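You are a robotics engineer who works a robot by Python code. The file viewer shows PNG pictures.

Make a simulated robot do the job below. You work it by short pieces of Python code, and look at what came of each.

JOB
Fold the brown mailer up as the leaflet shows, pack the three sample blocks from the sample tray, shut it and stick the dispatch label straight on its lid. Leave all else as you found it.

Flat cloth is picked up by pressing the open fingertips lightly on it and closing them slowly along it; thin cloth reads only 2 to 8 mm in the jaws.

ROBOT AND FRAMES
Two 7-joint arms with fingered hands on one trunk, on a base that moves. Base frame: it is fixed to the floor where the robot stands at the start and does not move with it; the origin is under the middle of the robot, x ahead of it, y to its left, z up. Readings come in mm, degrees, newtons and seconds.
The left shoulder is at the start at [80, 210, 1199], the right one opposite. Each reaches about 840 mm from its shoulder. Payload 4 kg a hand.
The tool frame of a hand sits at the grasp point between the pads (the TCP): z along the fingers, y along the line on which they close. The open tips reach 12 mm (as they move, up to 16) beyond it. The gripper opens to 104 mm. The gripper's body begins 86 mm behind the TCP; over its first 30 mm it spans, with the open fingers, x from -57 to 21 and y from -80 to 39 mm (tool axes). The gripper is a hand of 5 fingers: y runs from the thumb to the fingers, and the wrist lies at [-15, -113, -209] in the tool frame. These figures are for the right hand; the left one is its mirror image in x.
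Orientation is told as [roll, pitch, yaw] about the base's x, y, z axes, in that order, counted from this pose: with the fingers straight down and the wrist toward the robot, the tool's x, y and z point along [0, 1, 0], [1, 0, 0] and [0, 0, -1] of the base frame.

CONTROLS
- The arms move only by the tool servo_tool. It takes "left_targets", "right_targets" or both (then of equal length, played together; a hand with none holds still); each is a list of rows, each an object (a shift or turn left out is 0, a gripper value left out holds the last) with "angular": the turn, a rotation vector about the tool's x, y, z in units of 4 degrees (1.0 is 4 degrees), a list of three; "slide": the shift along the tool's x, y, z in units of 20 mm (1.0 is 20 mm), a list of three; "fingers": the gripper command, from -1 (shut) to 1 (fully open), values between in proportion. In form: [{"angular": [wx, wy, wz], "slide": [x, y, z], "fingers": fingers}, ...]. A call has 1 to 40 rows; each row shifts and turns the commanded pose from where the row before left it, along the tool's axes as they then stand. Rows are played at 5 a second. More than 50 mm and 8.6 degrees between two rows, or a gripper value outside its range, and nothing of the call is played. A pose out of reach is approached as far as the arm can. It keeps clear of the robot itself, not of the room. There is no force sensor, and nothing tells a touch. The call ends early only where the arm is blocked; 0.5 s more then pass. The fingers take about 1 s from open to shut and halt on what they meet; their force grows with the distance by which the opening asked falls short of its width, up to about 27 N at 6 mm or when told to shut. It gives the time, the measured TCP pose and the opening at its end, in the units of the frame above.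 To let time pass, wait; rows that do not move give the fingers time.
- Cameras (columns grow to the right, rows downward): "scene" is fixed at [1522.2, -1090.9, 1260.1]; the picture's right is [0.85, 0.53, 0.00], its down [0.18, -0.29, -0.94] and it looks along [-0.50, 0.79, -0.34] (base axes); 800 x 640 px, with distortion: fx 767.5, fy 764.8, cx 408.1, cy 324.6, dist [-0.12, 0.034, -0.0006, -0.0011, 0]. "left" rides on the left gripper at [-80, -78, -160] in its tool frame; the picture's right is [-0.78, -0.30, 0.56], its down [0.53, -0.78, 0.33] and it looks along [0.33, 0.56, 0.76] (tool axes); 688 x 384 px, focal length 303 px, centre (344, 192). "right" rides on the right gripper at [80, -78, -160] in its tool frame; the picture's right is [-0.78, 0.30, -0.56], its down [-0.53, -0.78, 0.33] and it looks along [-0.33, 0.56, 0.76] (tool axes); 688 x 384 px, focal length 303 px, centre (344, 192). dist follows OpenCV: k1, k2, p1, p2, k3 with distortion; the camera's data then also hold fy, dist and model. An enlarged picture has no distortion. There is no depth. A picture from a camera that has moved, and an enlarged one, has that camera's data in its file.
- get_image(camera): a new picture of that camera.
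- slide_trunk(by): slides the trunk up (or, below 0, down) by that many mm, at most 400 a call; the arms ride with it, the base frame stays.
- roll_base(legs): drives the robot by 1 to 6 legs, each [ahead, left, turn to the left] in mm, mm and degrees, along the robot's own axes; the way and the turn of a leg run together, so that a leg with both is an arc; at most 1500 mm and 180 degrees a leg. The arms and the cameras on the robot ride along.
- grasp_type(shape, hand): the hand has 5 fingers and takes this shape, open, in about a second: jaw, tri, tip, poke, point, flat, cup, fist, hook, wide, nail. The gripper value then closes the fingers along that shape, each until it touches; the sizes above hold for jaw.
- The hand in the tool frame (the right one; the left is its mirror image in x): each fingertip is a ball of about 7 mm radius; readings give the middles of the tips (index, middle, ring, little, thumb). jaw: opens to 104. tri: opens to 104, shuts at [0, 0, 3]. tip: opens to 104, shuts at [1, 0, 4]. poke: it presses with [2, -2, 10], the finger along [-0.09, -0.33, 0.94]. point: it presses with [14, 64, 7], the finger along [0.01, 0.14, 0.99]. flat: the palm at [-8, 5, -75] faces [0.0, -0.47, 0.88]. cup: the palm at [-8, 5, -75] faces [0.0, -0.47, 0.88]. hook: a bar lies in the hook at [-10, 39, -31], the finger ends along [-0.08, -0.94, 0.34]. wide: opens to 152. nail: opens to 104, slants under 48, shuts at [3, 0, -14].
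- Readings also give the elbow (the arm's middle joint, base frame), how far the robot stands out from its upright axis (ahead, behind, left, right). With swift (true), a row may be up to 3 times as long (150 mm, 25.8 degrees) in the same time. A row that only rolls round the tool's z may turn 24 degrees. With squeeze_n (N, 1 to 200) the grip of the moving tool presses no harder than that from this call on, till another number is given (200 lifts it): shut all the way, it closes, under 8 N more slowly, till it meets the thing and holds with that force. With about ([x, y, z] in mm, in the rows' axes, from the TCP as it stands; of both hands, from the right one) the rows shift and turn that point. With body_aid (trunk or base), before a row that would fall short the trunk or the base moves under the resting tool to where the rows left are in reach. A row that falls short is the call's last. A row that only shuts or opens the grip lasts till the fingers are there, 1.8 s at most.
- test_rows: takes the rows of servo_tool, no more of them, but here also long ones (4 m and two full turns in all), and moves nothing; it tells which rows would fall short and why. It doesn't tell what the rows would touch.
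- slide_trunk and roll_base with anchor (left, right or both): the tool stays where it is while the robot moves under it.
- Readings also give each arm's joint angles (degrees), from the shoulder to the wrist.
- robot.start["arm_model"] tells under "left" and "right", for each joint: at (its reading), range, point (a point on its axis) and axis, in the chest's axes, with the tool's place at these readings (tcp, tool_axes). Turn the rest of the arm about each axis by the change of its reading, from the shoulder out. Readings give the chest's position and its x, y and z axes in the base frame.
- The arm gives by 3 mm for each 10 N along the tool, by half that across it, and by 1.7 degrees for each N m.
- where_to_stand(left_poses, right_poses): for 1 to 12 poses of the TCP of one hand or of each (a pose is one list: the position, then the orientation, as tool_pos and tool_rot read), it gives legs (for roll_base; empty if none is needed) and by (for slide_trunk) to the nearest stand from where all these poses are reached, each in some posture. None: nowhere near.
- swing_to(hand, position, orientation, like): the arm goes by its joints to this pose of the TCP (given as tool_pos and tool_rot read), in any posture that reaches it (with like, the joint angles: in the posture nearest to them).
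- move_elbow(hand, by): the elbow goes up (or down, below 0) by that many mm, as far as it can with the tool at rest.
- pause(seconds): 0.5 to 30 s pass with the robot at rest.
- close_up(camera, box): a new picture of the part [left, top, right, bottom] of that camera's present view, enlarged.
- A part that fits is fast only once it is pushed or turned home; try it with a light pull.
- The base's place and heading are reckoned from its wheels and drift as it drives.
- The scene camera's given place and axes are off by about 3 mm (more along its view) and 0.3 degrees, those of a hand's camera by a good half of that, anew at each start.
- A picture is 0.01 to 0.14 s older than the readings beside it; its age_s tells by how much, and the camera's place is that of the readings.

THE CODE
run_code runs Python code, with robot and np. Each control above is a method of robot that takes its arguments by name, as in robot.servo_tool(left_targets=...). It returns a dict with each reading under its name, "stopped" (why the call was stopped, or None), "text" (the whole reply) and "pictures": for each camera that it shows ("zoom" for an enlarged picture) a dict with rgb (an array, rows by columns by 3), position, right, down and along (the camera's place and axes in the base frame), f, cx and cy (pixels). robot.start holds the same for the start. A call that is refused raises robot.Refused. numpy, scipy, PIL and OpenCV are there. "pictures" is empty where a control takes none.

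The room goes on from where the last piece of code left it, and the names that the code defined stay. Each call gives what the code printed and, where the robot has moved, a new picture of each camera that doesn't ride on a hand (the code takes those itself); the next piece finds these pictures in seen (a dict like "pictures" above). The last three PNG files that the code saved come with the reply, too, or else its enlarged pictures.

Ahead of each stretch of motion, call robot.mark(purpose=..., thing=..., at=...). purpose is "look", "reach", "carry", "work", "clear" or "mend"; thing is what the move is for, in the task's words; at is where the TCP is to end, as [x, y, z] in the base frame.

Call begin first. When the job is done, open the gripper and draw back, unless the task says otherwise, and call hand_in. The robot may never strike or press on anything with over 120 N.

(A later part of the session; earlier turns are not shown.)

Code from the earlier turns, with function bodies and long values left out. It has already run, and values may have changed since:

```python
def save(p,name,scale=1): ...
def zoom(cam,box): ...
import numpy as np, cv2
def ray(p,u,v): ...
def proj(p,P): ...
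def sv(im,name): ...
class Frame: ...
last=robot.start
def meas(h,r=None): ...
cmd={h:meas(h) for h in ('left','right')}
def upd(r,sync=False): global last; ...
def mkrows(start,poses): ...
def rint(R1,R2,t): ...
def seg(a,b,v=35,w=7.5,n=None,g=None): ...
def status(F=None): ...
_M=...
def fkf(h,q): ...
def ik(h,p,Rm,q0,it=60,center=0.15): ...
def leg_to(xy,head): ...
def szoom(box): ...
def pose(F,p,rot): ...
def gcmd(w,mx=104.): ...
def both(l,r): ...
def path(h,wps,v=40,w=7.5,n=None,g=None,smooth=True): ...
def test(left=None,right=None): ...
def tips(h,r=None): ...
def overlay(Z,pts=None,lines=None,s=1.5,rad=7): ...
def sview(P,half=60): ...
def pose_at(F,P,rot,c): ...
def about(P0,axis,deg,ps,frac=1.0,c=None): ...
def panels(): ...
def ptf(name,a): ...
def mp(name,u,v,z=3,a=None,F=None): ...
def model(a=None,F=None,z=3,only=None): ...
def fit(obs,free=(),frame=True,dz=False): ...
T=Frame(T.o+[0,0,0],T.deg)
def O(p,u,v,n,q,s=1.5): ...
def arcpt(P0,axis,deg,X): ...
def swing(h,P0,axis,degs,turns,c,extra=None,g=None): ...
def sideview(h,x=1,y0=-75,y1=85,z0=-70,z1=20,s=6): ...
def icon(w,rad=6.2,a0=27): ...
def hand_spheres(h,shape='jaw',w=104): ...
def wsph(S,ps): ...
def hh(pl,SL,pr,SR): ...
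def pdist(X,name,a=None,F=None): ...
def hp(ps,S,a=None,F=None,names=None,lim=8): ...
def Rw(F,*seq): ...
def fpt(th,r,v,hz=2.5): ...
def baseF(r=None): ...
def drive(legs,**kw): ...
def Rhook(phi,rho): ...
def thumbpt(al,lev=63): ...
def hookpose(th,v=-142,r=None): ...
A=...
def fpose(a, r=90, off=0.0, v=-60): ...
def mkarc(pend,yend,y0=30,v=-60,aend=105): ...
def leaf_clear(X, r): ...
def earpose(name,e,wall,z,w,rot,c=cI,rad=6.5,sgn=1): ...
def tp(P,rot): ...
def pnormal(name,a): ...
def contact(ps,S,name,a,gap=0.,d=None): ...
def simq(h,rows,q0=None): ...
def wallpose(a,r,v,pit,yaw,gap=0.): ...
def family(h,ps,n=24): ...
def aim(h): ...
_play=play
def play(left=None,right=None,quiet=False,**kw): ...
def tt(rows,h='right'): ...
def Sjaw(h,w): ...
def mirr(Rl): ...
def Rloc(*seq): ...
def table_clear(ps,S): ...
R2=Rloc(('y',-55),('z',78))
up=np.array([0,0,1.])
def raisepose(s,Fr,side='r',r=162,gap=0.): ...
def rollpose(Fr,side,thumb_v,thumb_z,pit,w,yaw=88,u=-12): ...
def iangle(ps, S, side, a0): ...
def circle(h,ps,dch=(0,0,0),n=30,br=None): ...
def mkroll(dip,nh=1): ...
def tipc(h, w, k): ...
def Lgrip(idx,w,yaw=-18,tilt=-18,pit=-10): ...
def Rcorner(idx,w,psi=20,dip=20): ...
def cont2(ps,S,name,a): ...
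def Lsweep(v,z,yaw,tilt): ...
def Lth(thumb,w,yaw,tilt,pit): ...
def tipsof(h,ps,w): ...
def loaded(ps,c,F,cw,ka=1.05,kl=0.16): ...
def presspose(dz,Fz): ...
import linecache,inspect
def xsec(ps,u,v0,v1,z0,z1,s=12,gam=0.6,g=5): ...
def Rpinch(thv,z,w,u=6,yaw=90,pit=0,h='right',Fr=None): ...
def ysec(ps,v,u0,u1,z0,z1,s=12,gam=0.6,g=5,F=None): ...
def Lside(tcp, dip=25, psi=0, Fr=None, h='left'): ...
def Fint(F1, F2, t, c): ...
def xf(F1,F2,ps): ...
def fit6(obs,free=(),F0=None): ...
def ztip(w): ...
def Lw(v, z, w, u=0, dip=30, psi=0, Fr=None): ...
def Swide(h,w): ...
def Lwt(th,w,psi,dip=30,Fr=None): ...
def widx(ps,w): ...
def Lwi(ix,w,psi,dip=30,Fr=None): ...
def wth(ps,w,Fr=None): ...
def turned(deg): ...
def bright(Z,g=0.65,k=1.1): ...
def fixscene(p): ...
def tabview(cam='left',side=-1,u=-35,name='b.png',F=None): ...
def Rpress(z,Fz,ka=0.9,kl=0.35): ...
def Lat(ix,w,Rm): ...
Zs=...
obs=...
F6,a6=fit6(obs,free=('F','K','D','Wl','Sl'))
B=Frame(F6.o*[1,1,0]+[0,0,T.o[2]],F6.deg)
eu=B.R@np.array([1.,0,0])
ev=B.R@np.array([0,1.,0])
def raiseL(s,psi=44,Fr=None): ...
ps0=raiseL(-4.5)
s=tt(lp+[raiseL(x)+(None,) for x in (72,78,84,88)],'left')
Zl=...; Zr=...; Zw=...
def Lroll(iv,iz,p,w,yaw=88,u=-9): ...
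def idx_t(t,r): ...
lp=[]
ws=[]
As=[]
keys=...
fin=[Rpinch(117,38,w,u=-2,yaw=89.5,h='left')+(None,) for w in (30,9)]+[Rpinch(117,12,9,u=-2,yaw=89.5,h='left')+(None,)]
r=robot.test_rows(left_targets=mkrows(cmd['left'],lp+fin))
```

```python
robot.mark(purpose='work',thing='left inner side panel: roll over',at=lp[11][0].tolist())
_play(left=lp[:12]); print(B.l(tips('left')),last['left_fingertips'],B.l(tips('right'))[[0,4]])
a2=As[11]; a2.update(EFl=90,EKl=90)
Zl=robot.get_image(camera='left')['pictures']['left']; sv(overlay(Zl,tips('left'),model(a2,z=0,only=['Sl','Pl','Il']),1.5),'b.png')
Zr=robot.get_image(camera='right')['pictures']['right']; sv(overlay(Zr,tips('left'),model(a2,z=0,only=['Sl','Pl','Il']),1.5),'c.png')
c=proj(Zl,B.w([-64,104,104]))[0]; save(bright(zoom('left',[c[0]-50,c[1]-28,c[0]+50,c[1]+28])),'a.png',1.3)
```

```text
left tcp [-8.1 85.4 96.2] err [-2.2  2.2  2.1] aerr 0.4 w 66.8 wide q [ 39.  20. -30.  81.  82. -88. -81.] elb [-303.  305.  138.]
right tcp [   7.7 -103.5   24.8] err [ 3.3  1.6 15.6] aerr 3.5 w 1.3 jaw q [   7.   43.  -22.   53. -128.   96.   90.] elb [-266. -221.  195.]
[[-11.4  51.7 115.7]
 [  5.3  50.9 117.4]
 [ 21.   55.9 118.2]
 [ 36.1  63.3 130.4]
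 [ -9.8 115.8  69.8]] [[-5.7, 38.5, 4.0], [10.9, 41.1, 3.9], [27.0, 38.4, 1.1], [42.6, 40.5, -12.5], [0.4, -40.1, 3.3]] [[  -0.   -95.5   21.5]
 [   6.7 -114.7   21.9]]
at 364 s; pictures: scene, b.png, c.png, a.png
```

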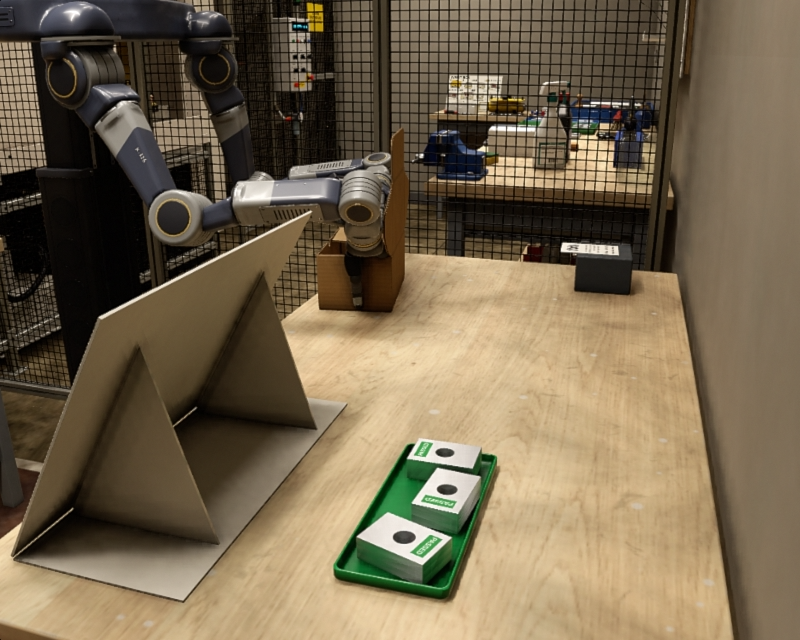

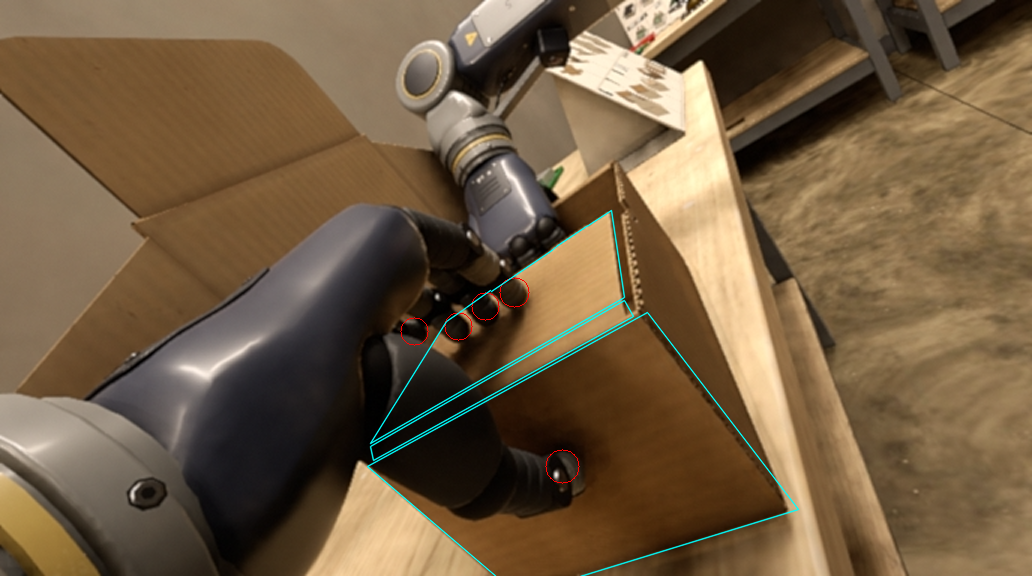

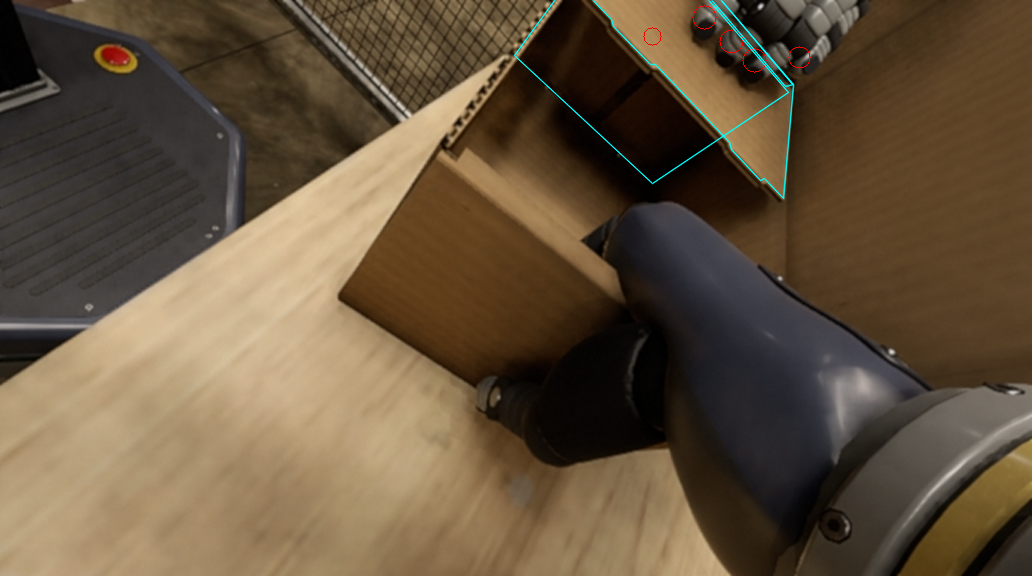

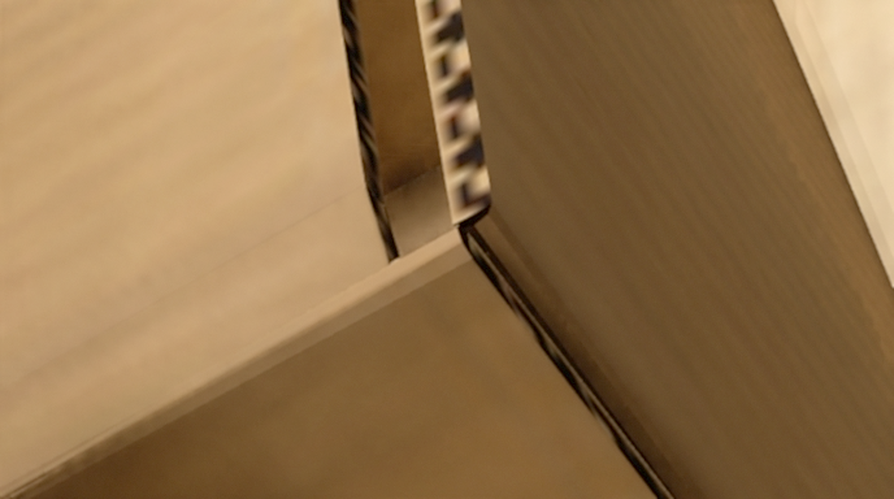

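```python
sh=eu*3-ev*1.0
l2=[(r[0]+sh,r[1],r[2]) for r in lp[12:]]
tr=[(116.5,41,38),(116.5,38,33),(116.5,36,28),(116.5,35,23),(116.5,35,18),(116.5,35,14),(116.5,35,11),(116.5,35,9)]
for k,(thv,z,w) in enumerate(tr):
    ps=Rpinch(thv,z,w,u=-3,yaw=89.5,h='left'); l2.append((ps[0]+sh,ps[1],gcmd(w if k<2 else w-6,152) if k<6 else -1))
l2+=[l2[-1][:2]+(None,)]*3
s=tt(l2,'left'); print(s)
if 'every' in s:
    robot.mark(purpose='work',thing='left inner side panel: roll down and pinch its tabs into the slots',at=l2[-1][0].tolist())
    _play(left=l2,squeeze_n=200); print(B.l(tips('left')),B.l(tips('right'))[[0,4]])
    Zl=robot.get_image(camera='left')['pictures']['left']; c=proj(Zl,B.w([-60,104,104]))[0]; save(bright(zoom('left',[c[0]-60,c[1]-34,c[0]+60,c[1]+34])),'a.png',1.3)
    Zr=robot.get_image(camera='right')['pictures']['right']; c=proj(Zr,B.w([0,100,15]))[0]; save(bright(zoom('right',[c[0]-75,c[1]-50,c[0]+75,c[1]+50])),'c.png',1.5)
    tabview('right',1,-35,'b.png')
```

```text
every row is in reach
left tcp [  1.1 106.3  39.4] err [1.  3.3 1.9] aerr 0.5 w 18.8 wide q [ 33.  29. -41.  82.  53. -90. -66.] elb [-253.  320.  157.]
right tcp [   7.2 -104.1   24.6] err [ 2.8  1.  15.4] aerr 3.3 w 1.3 jaw q [   7.   43.  -22.   52. -128.   96.   90.] elb [-265. -219.  195.]
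[[ -4.6  95.9  37.2]
 [ 12.7  93.8  37.9]
 [ 29.6  91.6  39.9]
 [ 43.3  92.2  51.3]
 [  1.5 113.1  39.4]] [[  -0.3  -97.    21. ]
 [   6.2 -115.3   21.7]]
at 368 s; pictures: scene, a.png, c.png, b.png
```

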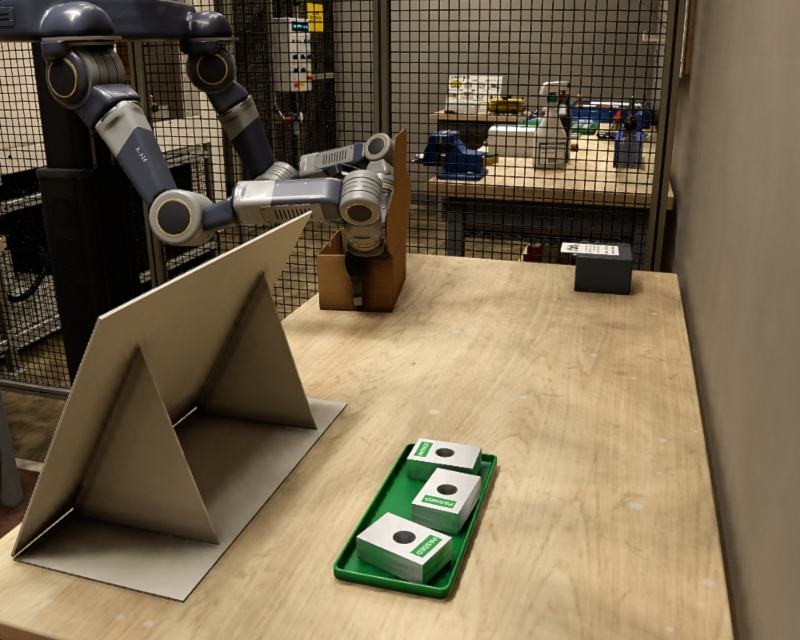

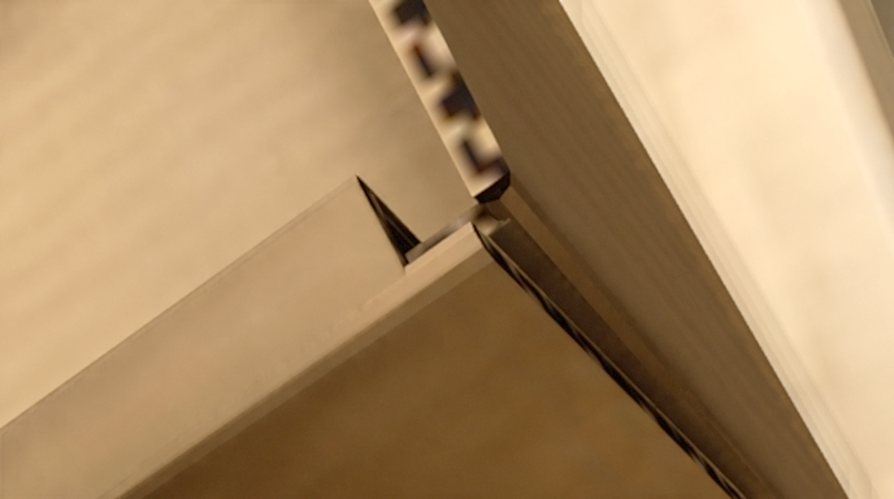

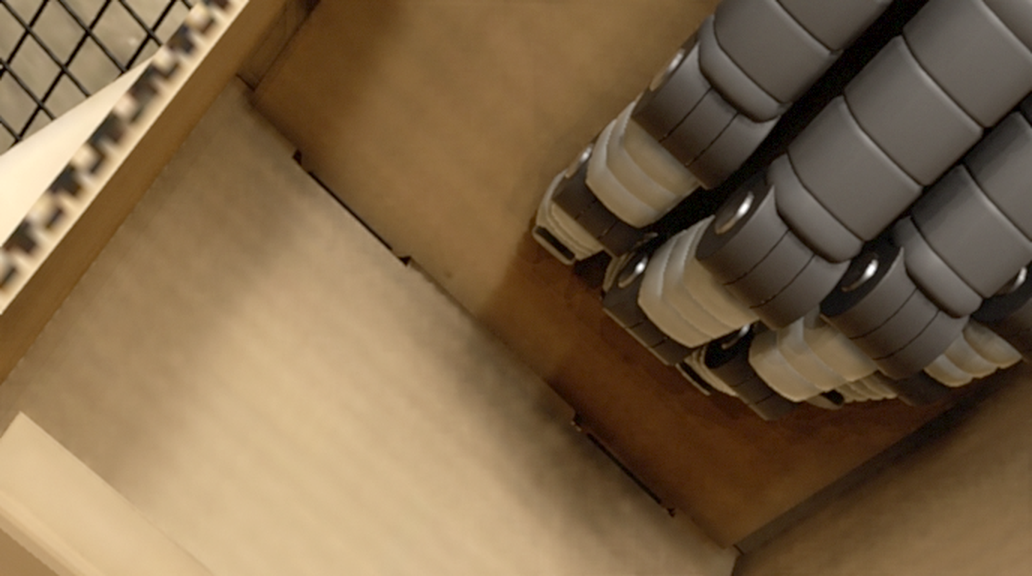

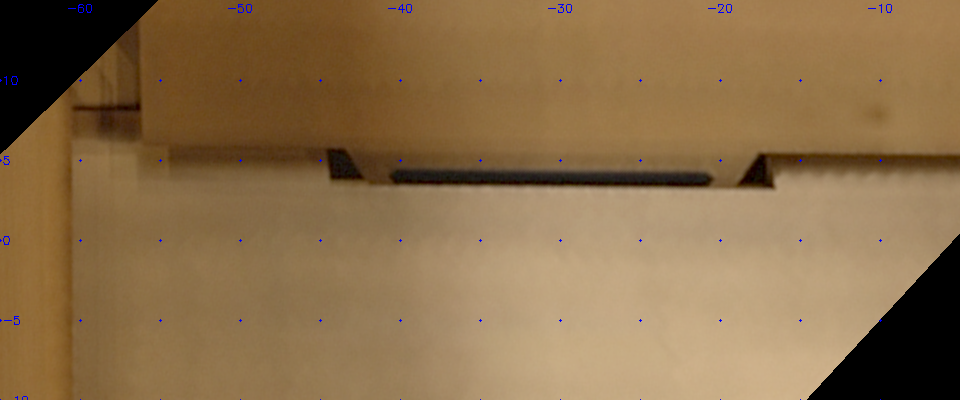

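```python
p,Rm=cmd['left']; lp=[]
for d in (7,14,20,25,29,32,32):
    ps=about(p+up*200+ev*113,eu,d*0.045,(p-up*d+ev*2,Rm)); lp.append(ps+(None,))
print(B.l(p),B.l(lp[-1][0]))
robot.mark(purpose='work',thing='left side wall: press its tabs home',at=(p-up*14).tolist())
_play(left=lp); print(B.l(tips('left')))
tabview('right',1,-35,'b.png')
Zt=szoom([320,420,520,610]); save(Zt,'a.png',1.5)
```

```text
[  0.1 103.   37.5] [  0.1 110.9   2.8]
left tcp [  2.3 106.2  24.6] err [ 2.2 -4.7 21.8] aerr 2.3 w 14.2 wide q [ 33.  28. -41.  81.  52. -87. -69.] elb [-260.  318.  155.]
right tcp [   6.7 -103.7   23.5] err [ 2.3  1.5 14.3] aerr 3.3 w 1.3 jaw q [   6.   44.  -22.   52. -128.   95.   90.] elb [-262. -221.  198.]
[[ -5.1  95.1  21.3]
 [ 13.   94.2  23.2]
 [ 30.7  93.2  26.4]
 [ 44.7  93.   39.3]
 [  1.4 113.   24.5]]
at 370 s; pictures: scene, b.png, a.png
```

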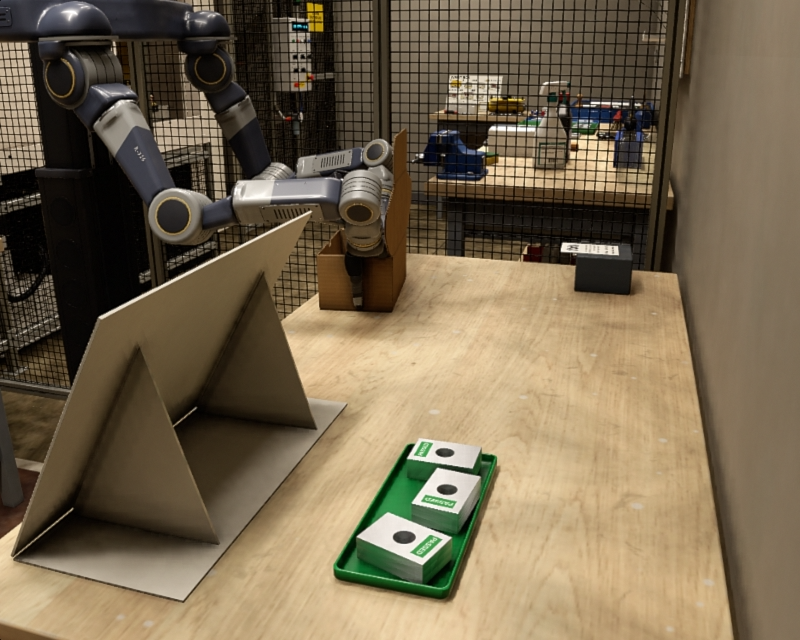

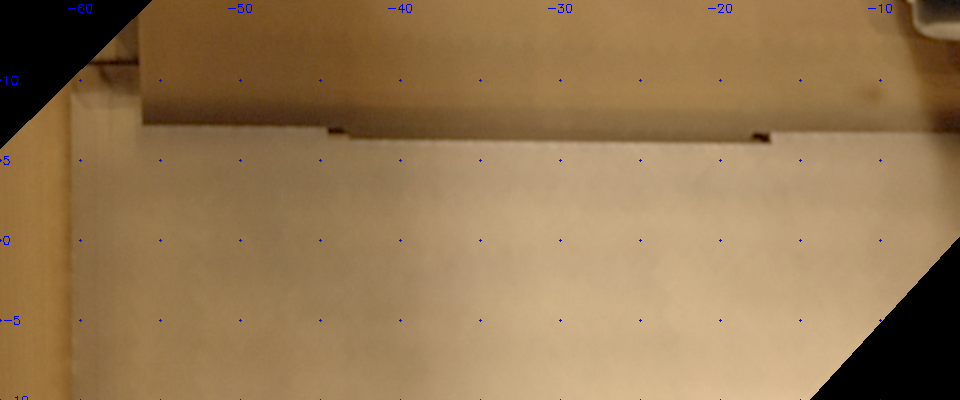

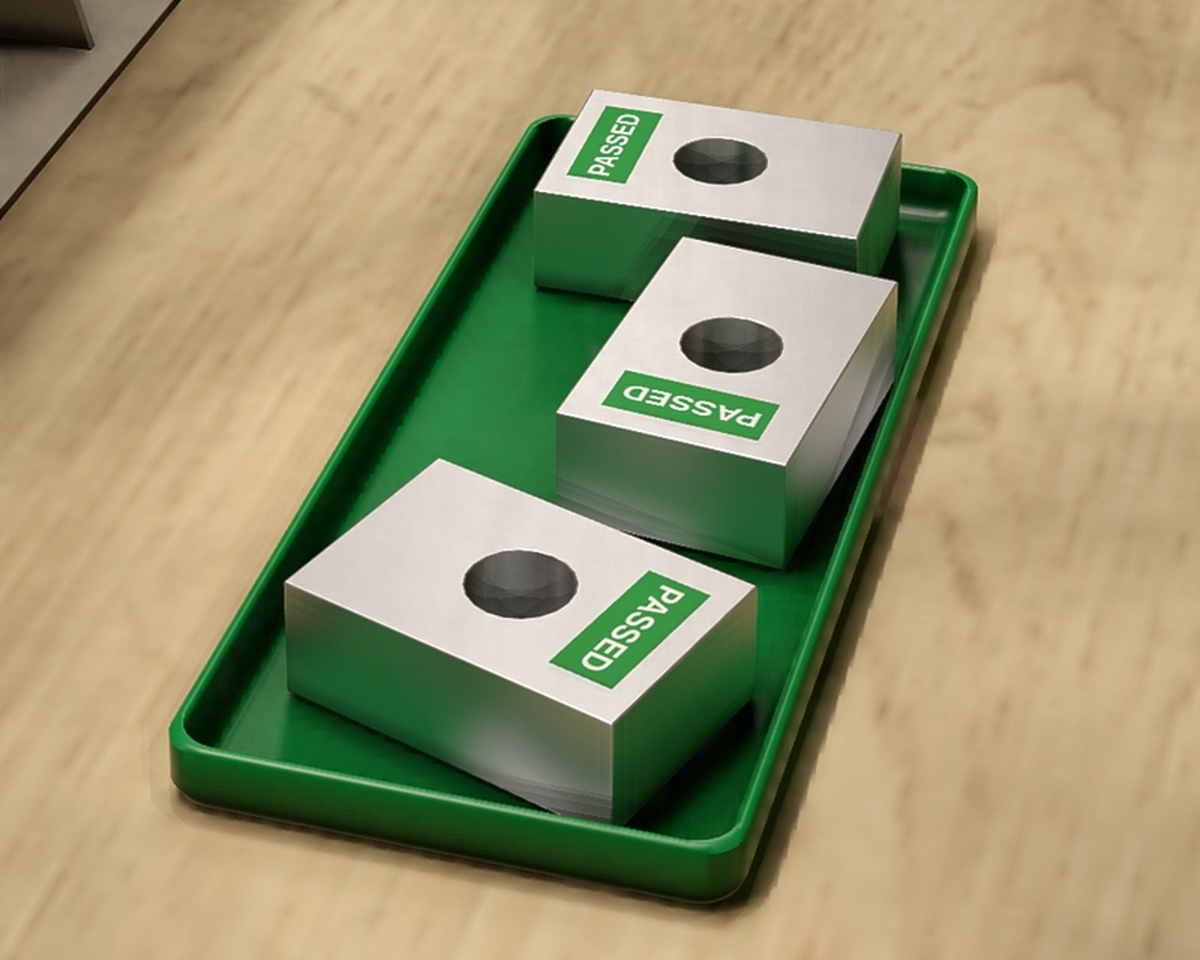

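```python
def px(u,v,s=1.5): return ((u+0.5)/s-0.5,(v+0.5)/s-0.5)
def onz(Z,u,v,z,s=1.5,F=None):
    F=F or T; o,d=ray(Z,*px(u,v,s)); t=(T.o[2]+z-o[2])/d[2]; return F.l(o+d*t)
def vert(Z,top,bot,zb):
    Pb=onz(Z,*bot,zb); best=min(np.arange(5,60,0.1),key=lambda z:np.linalg.norm(onz(Z,*top,z)[:2]-Pb[:2])); return round(best,1)
print([vert(Zt,a,b,2.5) for a,b in (((535,191),(536,286)),((785,464),(784,568)),((285,582),(287,689)))])
BL=[[(594,90),(902,133),(856,237),(535,191)],[(682,237),(897,281),(785,464),(555,413)],[(439,459),(756,587),(611,723),(285,582)]]
for ztop in (33,):
    for b in BL:
        P=np.array([onz(Zt,*c,ztop) for c in b]); e=np.roll(P,-1,0)-P; print(P.mean(0),np.linalg.norm(e,axis=1),np.degrees(np.arctan2(e[:,1],e[:,0])))
print('tray rim h',vert(Zt,(183,748),(183,795),0),[onz(Zt,*c,14).round() for c in ((530,110),(982,168),(742,858),(165,745))])
S1=fixscene(robot.get_image(camera='scene')['pictures']['scene'])
print('leaflet foot',[onz(S1,*c,0,1).round() for c in ((12,556),(183,601),(346,403))],'table',[onz(S1,*c,0,1).round() for c in ((0,541),(2,600),(25,639),(730,638),(677,273))])
print(T.l([*last['robot x, y, heading'][:2],0]),last['robot x, y, heading'],last['stands out'],T.l(last['chest position']))
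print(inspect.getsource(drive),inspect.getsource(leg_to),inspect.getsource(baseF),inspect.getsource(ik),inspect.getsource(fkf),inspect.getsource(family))
```

```text
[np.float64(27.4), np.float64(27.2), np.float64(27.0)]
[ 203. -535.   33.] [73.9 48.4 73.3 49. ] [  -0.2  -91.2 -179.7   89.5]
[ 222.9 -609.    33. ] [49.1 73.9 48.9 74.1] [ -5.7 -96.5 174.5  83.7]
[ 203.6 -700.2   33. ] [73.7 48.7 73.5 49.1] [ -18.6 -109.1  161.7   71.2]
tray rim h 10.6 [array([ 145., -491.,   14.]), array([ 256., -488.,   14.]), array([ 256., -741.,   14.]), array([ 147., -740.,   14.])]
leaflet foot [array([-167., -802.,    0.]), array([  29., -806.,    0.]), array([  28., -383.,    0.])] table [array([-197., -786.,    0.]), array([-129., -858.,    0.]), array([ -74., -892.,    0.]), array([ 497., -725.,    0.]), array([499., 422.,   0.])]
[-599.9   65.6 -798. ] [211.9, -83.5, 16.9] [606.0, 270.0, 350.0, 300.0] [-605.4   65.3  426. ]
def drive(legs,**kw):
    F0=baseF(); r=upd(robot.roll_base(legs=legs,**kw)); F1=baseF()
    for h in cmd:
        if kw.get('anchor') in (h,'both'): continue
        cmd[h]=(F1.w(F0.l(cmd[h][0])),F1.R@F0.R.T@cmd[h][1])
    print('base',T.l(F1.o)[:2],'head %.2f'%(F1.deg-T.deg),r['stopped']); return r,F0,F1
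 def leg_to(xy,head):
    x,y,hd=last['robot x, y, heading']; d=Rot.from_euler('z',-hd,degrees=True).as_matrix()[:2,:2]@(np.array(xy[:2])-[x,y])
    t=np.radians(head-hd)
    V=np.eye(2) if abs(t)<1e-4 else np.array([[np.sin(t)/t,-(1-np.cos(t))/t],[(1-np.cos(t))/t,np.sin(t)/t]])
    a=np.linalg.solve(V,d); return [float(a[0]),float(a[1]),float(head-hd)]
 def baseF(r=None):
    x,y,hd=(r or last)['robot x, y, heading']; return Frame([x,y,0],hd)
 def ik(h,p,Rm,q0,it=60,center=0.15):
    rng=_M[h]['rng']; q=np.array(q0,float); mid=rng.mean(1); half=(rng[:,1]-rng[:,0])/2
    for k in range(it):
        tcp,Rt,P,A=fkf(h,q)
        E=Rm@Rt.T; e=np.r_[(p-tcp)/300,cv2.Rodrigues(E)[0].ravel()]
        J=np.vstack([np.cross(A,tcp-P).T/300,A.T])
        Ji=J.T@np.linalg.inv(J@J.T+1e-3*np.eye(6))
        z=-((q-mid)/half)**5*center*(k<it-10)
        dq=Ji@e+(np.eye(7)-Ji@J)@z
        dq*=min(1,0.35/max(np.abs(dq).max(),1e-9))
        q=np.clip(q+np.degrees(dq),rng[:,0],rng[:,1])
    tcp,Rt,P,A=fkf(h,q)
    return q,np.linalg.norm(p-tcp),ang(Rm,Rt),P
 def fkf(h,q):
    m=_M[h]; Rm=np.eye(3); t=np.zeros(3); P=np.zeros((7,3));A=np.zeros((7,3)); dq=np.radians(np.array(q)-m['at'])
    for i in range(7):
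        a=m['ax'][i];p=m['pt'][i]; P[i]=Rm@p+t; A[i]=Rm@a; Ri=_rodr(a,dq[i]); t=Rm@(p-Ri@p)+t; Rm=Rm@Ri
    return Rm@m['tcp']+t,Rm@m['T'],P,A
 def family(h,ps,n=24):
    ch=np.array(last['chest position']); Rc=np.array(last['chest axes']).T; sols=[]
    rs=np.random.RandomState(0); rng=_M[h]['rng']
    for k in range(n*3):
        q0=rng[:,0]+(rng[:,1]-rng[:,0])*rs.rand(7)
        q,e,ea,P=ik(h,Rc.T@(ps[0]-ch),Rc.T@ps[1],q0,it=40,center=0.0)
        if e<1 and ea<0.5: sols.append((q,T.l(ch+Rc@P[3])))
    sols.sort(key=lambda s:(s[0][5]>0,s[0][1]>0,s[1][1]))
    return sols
at 370 s; pictures: none, as the robot has not moved
```

```python
BK=[]
for b in BL:
    P=np.array([onz(Zt,*c,30) for c in b]); e=np.roll(P,-1,0)-P; L=np.linalg.norm(e,axis=1); i=int(L[0]<L[1]); d=e[i]-e[i+2]
    a=(np.degrees(np.arctan2(d[1],d[0]))+90)%180-90; BK.append((P.mean(0),a)); print(P.mean(0),round(a,1),L)
q=last['right_joint angles']; tcp,Rt,P,Ax=fkf('right',q); print('links',np.linalg.norm(P[3]-P[1]),np.linalg.norm(P[5]-P[3]),np.linalg.norm(P[6]-P[5]),Rt.T@(P[5]-tcp),Rt.T@(P[6]-tcp))
print('leaflet top',[tri_ for tri_ in ()])
def armpts(P,ch,Rc):
    W=ch+P@Rc.T; pts=[]
    for a,b,r0,r1,n in ((1,3,52,55,5),(3,5,50,42,7),(5,6,45,52,2)):
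        for t in np.linspace(0,1,n): pts.append((*(W[a]+(W[b]-W[a])*t),r0+(r1-r0)*t))
    return np.array(pts)
def leaf_d(X,r):
    Q=np.atleast_2d(T.l(X)); a=np.array([-166,0.]); b=np.array([-10,268.]); p=Q[:,[0,2]]; t=np.clip((p-a)@(b-a)/((b-a)@(b-a)),0,1); d=np.linalg.norm(p-a-t[:,None]*(b-a),axis=1)
    inside=(p[:,0]>a[0]+(b[0]-a[0])*p[:,1]/268)&(p[:,0]<30-40*p[:,1]/268)&(p[:,1]<268); d[inside]=0
    dv=np.maximum(0,np.maximum(Q[:,1]+385,-808-Q[:,1])); return (np.hypot(d,dv)-r).min()
def stand(u,v,head,dz): 
    Fb=Frame(T.w([u,v,0]),T.deg+head); return Fb.w([-3,0,427+dz]),Fb.R
def sols(h,ps,st,n=14,seed=0):
    ch,Rc=st; rs=np.random.RandomState(seed); rng=_M[h]['rng']; out=[]
    for k in range(n):
        q0=rng[:,0]+(rng[:,1]-rng[:,0])*rs.rand(7); q,e,ea,P=ik(h,Rc.T@(ps[0]-ch),Rc.T@ps[1],q0,it=35,center=0.05)
        if e<1 and ea<0.5:
            Ap=armpts(P,ch,Rc); out.append((round(leaf_d(Ap[:,:3],Ap[:,3])),q.round(),T.l(ch+Rc@P[3]).round()))
    return sorted(out,key=lambda s:-s[0])
def gpose(k,yaw,pit=0,roll=0,z=24):
    return (T.w([BK[k][0][0],BK[k][0][1],z]),T.R@Rloc(('x',roll),('y',pit),('z',yaw)))
for st in ((-445,-400,0,0),(-445,-400,0,120),(-445,-400,-20,60),(-445,-400,20,60),(-445,-480,20,60),(-445,-480,20,160)):
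    S_=stand(*st); print(st)
    for nm,ps in (('b1',gpose(0,0)),('b2w',gpose(1,-6)),('b2l',gpose(1,84,0,25)),('b3',gpose(2,-18.5)),('b3p',gpose(2,-18.5,-12))):
        s=sols('right',ps,S_); print('  ',nm,len(s),s[0] if s else None,round(leaf_d(*wsph(Sjaw('right',90),ps))))
```

```text
[ 201.8 -529.9   30. ] 0.1 [74.4 48.8 73.9 49.3]
[ 221.8 -604.3   30. ] 83.6 [49.5 74.4 49.3 74.7]
[ 202.5 -696.2   30. ] -18.4 [74.2 49.1 74.  49.4]
links 300.7043683050315 300.66412444409764 69.94133255808033 [ -15.  -113.3 -209.2] [ -15.   -71.3 -153.3]
leaflet top []
(-445, -400, 0, 0)
   b1 6 (13, array([   9.,   92., -147.,   59.,   73.,  -23.,   81.]), array([ -76., -667.,  453.])) 53
   b2w 6 (12, array([  21.,   86., -133.,   54., -109.,   28., -112.]), array([ -95., -729.,  419.])) 71
   b2l 0 None 205
   b3 7 (-1, array([  30.,   87., -135.,   58.,   66.,  -30.,   78.]), array([-117., -772.,  428.])) 54
   b3p 7 (-21, array([ -13.,   90.,  147.,   67.,   -5.,  -17., -131.]), array([ -80., -533.,  443.])) 33
(-445, -400, 0, 120)
   b1 5 (11, array([   5.,   69., -141.,   35.,   68.,  -18.,   76.]), array([ -87., -648.,  455.])) 53
   b2w 8 (18, array([-11.,  67., 142.,  28.,  73.,  11., 153.]), array([ -94., -546.,  447.])) 71
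   b2l 0 None 205
   b3 8 (14, array([ -4.,  70., 145.,  34.,  76.,   8., 151.]), array([ -85., -580.,  459.])) 54
   b3p 7 (-26, array([ -11.,   66.,  139.,   42.,   15.,  -13., -137.]), array([ -98., -545.,  439.])) 33
(-445, -400, -20, 60)
   b1 5 (-27, array([ -26.,   66., -118.,    5.,  102.,  -28.,   21.]), array([-169., -612.,  374.])) 53
   b2w 0 None 71
   b2l 0 None 205
   b3 6 (-27, array([ -11.,   66., -121.,    7.,   98.,  -29.,   32.]), array([-173., -683.,  378.])) 54
   b3p 6 (-32, array([  -3.,   67., -124.,   27.,   44.,  -23.,   85.]), array([-183., -723.,  383.])) 33
(-445, -400, 20, 60)
   b1 9 (32, array([  39.,   85., -145.,   70.,   37.,  -26.,  108.]), array([ -23., -681.,  477.])) 53
   b2w 8 (44, array([   4.,   84.,  146.,   65.,  -41.,  -20., -101.]), array([ -17., -479.,  475.])) 71
   b2l 0 None 205
   b3 9 (37, array([  13.,   84.,  145.,   67.,  -38.,  -20., -100.]), array([  -7., -523.,  474.])) 54
   b3p 8 (-6, array([   4.,   76.,  137.,   72.,   -2.,  -31., -119.]), array([ -24., -477.,  431.])) 33
(-445, -480, 20, 60)
   b1 7 (33, array([  30.,   82., -140.,   67.,   44.,  -34.,  104.]), array([ -10., -715.,  461.])) 53
   b2w 7 (42, array([  36.,   83., -142.,   65.,   45.,  -30.,  103.]), array([ -19., -749.,  466.])) 71
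   b2l 0 None 205
   b3 7 (28, array([  47.,   84., -144.,   70.,   42.,  -33.,  111.]), array([ -41., -799.,  473.])) 54
   b3p 7 (-12, array([  -8.,   78.,  141.,   75.,   11.,  -25., -126.]), array([ -47., -502.,  440.])) 33
(-445, -480, 20, 160)
   b1 7 (29, array([  25.,   64., -138.,   45.,   37.,  -27.,  104.]), array([ -29., -688.,  470.])) 53
   b2w 7 (39, array([  32.,   65., -140.,   43.,   39.,  -23.,  103.]), array([ -34., -721.,  473.])) 71
   b2l 0 None 205
   b3 6 (27, array([  43.,   66., -143.,   49.,   34.,  -27.,  112.]), array([ -50., -773.,  481.])) 54
   b3p 8 (-15, array([  46.,   61., -140.,   52.,    5.,  -39.,  132.]), array([ -68., -782.,  453.])) 33
at 370 s; pictures: none, as the robot has not moved
```

```python
def box_d(X,r,a,F,names=('D','T','Wr','Wl','K','F','Sr','Sl')):
    return min((pdist(X,n,a,F)-r).min() for n in names)
A.update(F=90,K=91,Sl=90,Pl=90,Il=90,Sr=90,Pr=90,Ir=90,EFl=90,EKl=90,EFr=90,EKr=90)
Bt=Frame(T.w([-98,262,0]),T.deg+6)
print([T.l(Bt.w(q)).round() for q in ((-68,109,0),(68,109,0),(-68,-109,0),(67,-191,170))])
def Tp(p,yaw,pit=0,roll=0): return (T.w(p),T.R@Rloc(('x',roll),('y',pit),('z',yaw)))
def hook(v,z=12,u=208,w=90,yaw=-90,pit=0):
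    Rm=T.R@Rloc(('y',pit),('z',yaw)); return (T.w([u,v,z])-Rm@np.array([0,w/2+7,3.5]),Rm)
def show(h,ps,st,nm,n=24):
    ch,Rc=st; rs=np.random.RandomState(1); rng=_M[h]['rng']; out=[]
    for k in range(n):
        q0=np.array([2,19,6,100,4,-60,-6.])+rs.randn(7)*[35,20,45,20,50,20,50]; q0=np.clip(q0,rng[:,0],rng[:,1]); q,e,ea,P=ik(h,Rc.T@(ps[0]-ch),Rc.T@ps[1],q0,it=35,center=0.02)
        if e<1 and ea<0.5 and q[5]<0:
            Ap=armpts(P,ch,Rc); out.append((T.l(ch+Rc@P[3]).round(),round(leaf_d(Ap[:,:3],Ap[:,3])),round(box_d(Ap[:,:3],Ap[:,3],A,Bt)),q.round()))
    out.sort(key=lambda s:s[0][2]); lo=[o for o in out if o[0][2]<out[0][0][2]+35] if out else []
    print(nm,len(out),out[0] if out else None,'| worst low: leaf',min([o[1] for o in lo],default=None),'box',min([o[2] for o in lo],default=None))
st=stand(-480,50,28,-20); D=400
show('right',hook(-499),st,'hook0'); show('right',hook(-499,60),st,'hover'); show('right',hook(-499+D),st,'hook1')
for k,yaw in ((0,0),(1,83.6),(2,-18.4)): show('right',Tp([BK[k][0][0],BK[k][0][1]+D,24],yaw),st,'b%d'%k)
for v in (56,-50): show('right',(Bt.w([-5,v,24]),Bt.R@Rloc(('y',0))),st,'box%d'%v); show('right',(Bt.w([-5,v,160]),Bt.R@Rloc(('y',0))),st,'over%d'%v)
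```

```text
[array([-177.,  363.,    0.]), array([-42., 378.,   0.]), array([-154.,  146.,    0.]), array([-11.,  79., 170.])]
hook0 21 (array([ -77., -206.,  257.]), 90, 243, array([ 52.,  64.,   3.,  16., -40., -67.,  76.])) | worst low: leaf 67 box 209
hover 21 (array([ -78., -205.,  255.]), 88, 242, array([ 52.,  63.,   2.,  26., -37., -75.,  70.])) | worst low: leaf 53 box 198
hook1 21 (array([-92., -31., 219.]), 302, 37, array([ 11.,  55.,  -2.,  32., -33., -99., 107.])) | worst low: leaf 247 box 7
b0 24 (array([-194., -118.,  133.]), 204, 166, array([ 36.,  28.,  -2.,  78.,   5., -69.,  -6.])) | worst low: leaf 158 box 97
b1 0 None | worst low: leaf None box None
b2 24 (array([-169., -147.,  149.]), 108, 217, array([ 47.,  35.,   8.,  68.,   0., -66.,  -8.])) | worst low: leaf 81 box 129
box56 24 (array([-306.,   20.,  132.]), 379, 21, array([-56.,  27.,  11.,  79., -39., -89.,  62.])) | worst low: leaf 336 box 21
over56 17 (array([-263.,   72.,  167.]), 387, 87, array([ -46.,   41.,   -4.,   88.,  -35., -111.,   53.])) | worst low: leaf 378 box 70
box-50 24 (array([-311.,  -69.,  108.]), 308, 21, array([-49.,  10.,   8., 101., -34., -91.,  56.])) | worst low: leaf 250 box 21
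over-50 9 (array([-289.,   18.,  132.]), 374, 87, array([ -48.,   28.,    8.,  111.,  -39., -113.,   38.])) | worst low: leaf 369 box 87
at 370 s; pictures: none, as the robot has not moved
```

```python
import inspect, linecache
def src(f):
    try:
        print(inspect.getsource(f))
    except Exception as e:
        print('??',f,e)
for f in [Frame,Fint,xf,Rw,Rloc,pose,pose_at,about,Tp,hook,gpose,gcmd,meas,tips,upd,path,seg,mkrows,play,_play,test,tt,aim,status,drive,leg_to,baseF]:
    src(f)
```

```text
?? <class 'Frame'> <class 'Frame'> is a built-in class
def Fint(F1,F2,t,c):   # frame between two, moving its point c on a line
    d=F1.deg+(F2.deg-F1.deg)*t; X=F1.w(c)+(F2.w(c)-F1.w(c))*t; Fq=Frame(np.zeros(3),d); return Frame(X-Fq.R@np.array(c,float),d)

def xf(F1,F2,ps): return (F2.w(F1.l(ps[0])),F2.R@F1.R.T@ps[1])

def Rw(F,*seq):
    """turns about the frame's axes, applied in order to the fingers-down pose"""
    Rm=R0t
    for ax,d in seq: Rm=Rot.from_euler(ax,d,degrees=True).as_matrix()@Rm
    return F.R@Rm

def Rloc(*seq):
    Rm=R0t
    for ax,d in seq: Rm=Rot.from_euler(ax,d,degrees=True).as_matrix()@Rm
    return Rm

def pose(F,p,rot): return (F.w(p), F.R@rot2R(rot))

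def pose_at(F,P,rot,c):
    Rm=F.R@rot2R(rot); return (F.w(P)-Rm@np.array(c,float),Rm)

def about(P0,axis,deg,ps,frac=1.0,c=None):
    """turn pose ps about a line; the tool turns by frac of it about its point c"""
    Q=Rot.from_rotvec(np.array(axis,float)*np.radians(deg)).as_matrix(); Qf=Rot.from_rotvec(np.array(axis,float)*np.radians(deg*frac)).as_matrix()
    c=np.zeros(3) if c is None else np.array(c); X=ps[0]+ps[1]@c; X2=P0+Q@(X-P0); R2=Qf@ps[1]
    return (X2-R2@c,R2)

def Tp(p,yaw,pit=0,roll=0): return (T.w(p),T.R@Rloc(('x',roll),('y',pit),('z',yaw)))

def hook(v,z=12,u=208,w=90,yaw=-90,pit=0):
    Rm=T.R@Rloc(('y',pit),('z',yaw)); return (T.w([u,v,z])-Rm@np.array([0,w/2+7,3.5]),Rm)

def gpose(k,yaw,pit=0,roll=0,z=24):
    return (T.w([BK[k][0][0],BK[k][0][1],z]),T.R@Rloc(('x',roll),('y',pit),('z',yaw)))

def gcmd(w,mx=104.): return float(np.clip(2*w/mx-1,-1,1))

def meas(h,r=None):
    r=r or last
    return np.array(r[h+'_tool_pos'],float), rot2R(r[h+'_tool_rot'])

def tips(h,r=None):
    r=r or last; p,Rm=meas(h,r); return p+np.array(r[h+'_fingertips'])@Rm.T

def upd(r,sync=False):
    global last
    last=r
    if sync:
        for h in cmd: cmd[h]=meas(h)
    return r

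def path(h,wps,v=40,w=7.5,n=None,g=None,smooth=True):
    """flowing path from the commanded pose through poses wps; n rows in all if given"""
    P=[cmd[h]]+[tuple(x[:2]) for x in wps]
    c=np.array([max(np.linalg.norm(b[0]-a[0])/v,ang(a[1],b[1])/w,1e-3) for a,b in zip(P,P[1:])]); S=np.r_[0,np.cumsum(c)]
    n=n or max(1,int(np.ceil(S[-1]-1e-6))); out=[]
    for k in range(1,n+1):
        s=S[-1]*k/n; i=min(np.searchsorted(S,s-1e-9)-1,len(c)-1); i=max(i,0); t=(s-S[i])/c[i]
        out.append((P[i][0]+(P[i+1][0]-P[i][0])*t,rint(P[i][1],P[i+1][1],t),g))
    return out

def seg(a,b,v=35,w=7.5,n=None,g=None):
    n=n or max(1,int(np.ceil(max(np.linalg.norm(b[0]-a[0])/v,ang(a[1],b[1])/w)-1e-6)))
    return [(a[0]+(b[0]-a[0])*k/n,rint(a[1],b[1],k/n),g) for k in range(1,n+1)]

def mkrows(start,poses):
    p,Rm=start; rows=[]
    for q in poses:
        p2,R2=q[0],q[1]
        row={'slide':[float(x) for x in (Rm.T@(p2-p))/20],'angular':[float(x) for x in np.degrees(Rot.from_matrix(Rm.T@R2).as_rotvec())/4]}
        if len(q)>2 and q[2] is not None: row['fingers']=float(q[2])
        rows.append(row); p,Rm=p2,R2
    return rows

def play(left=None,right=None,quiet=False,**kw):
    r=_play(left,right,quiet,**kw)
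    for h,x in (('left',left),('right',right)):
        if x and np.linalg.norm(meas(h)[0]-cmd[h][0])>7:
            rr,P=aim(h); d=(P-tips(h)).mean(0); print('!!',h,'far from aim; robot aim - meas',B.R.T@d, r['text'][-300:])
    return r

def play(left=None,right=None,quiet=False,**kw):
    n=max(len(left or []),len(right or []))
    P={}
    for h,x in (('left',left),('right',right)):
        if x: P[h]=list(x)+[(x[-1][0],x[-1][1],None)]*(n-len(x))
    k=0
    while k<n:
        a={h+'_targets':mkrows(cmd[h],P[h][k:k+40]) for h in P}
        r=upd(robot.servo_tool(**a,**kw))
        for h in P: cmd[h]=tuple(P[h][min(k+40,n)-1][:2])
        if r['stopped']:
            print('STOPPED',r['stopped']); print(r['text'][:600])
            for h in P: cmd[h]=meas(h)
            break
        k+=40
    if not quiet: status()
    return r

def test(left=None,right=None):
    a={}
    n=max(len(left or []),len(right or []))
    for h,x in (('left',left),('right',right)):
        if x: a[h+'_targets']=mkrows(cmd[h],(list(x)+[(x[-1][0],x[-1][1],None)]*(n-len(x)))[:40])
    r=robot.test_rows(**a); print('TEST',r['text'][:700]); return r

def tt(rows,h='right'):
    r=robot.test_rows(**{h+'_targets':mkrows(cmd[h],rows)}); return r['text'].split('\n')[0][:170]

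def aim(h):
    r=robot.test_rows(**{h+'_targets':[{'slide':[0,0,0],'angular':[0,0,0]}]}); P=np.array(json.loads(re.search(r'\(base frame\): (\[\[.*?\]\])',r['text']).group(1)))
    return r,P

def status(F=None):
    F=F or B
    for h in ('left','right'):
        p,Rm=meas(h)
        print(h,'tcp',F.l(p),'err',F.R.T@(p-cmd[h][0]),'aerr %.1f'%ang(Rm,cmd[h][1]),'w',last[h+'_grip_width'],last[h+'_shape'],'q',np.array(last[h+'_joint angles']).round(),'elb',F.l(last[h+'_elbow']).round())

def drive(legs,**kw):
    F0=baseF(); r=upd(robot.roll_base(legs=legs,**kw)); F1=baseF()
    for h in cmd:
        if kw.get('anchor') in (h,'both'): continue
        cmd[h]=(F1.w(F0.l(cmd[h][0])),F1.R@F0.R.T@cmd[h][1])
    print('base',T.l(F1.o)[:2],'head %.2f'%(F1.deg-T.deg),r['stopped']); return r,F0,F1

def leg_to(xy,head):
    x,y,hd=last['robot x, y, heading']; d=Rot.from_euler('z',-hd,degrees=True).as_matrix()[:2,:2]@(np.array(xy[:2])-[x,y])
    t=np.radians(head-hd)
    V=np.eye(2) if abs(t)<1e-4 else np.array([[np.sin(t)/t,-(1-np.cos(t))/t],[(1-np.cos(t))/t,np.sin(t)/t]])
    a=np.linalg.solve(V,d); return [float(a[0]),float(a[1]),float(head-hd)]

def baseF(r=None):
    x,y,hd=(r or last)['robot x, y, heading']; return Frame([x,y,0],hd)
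at 370 s; pictures: none, as the robot has not moved
```

```python
r=robot.get_image(camera='scene'); p=r['pictures']['scene']
from PIL import Image
Image.fromarray(p['rgb']).resize((1400,1120),Image.LANCZOS).save('s.png')
status()
print(last['text'])
```

```text
left tcp [  2.3 106.2  24.6] err [ 2.2 -4.7 21.8] aerr 2.3 w 14.2 wide q [ 33.  28. -41.  81.  52. -87. -69.] elb [-260.  318.  155.]
right tcp [   6.7 -103.7   23.5] err [ 2.3  1.5 14.3] aerr 3.3 w 1.3 jaw q [   6.   44.  -22.   52. -128.   95.   90.] elb [-262. -221.  198.]
time: 370.0
left_tool_pos: [626.8, 178.0, 822.6]
left_tool_rot: [2.0, 0.4, -62.6]
left_grip_width: 14.2
left_shape: wide
left_fingertips: [[-7.5, 11.1, 3.0], [10.6, 12.0, 1.7], [28.4, 13.0, -0.9], [42.9, 13.1, -13.3], [-0.9, -6.8, 0.1]]
left_joint angles: [33.4, 27.7, -41.1, 80.9, 52.1, -87.4, -69.1]
left_elbow: [296.5, 246.0, 953.1]
right_tool_pos: [727.1, -6.4, 821.5]
right_tool_rot: [1.2, 0.3, 120.3]
right_grip_width: 1.3
right_shape: jaw
right_fingertips: [[6.6, 8.4, 4.0], [-12.7, 7.8, 2.8], [-26.8, 6.7, 0.1], [-42.8, 5.1, -11.5], [1.5, -11.1, 3.0]]
right_joint angles: [6.5, 43.6, -21.6, 51.5, -128.5, 95.4, 90.1]
right_elbow: [542.4, -234.4, 995.6]
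left joints allow a turn about the tool's z of: [130.0, -250.0]
trunk travel left (down, up): [-599.0, 241.0]
robot x, y, heading: [211.9, -83.5, 16.9]
stands out: [606.0, 270.0, 350.0, 300.0]
chest position: [206.7, -85.4, 1224.0]
chest axes: [[0.9567, 0.2909, 0.0043], [-0.2909, 0.9567, 0.0005], [-0.0039, -0.0017, 1.0]]
at 370 s; pictures: s.png
```

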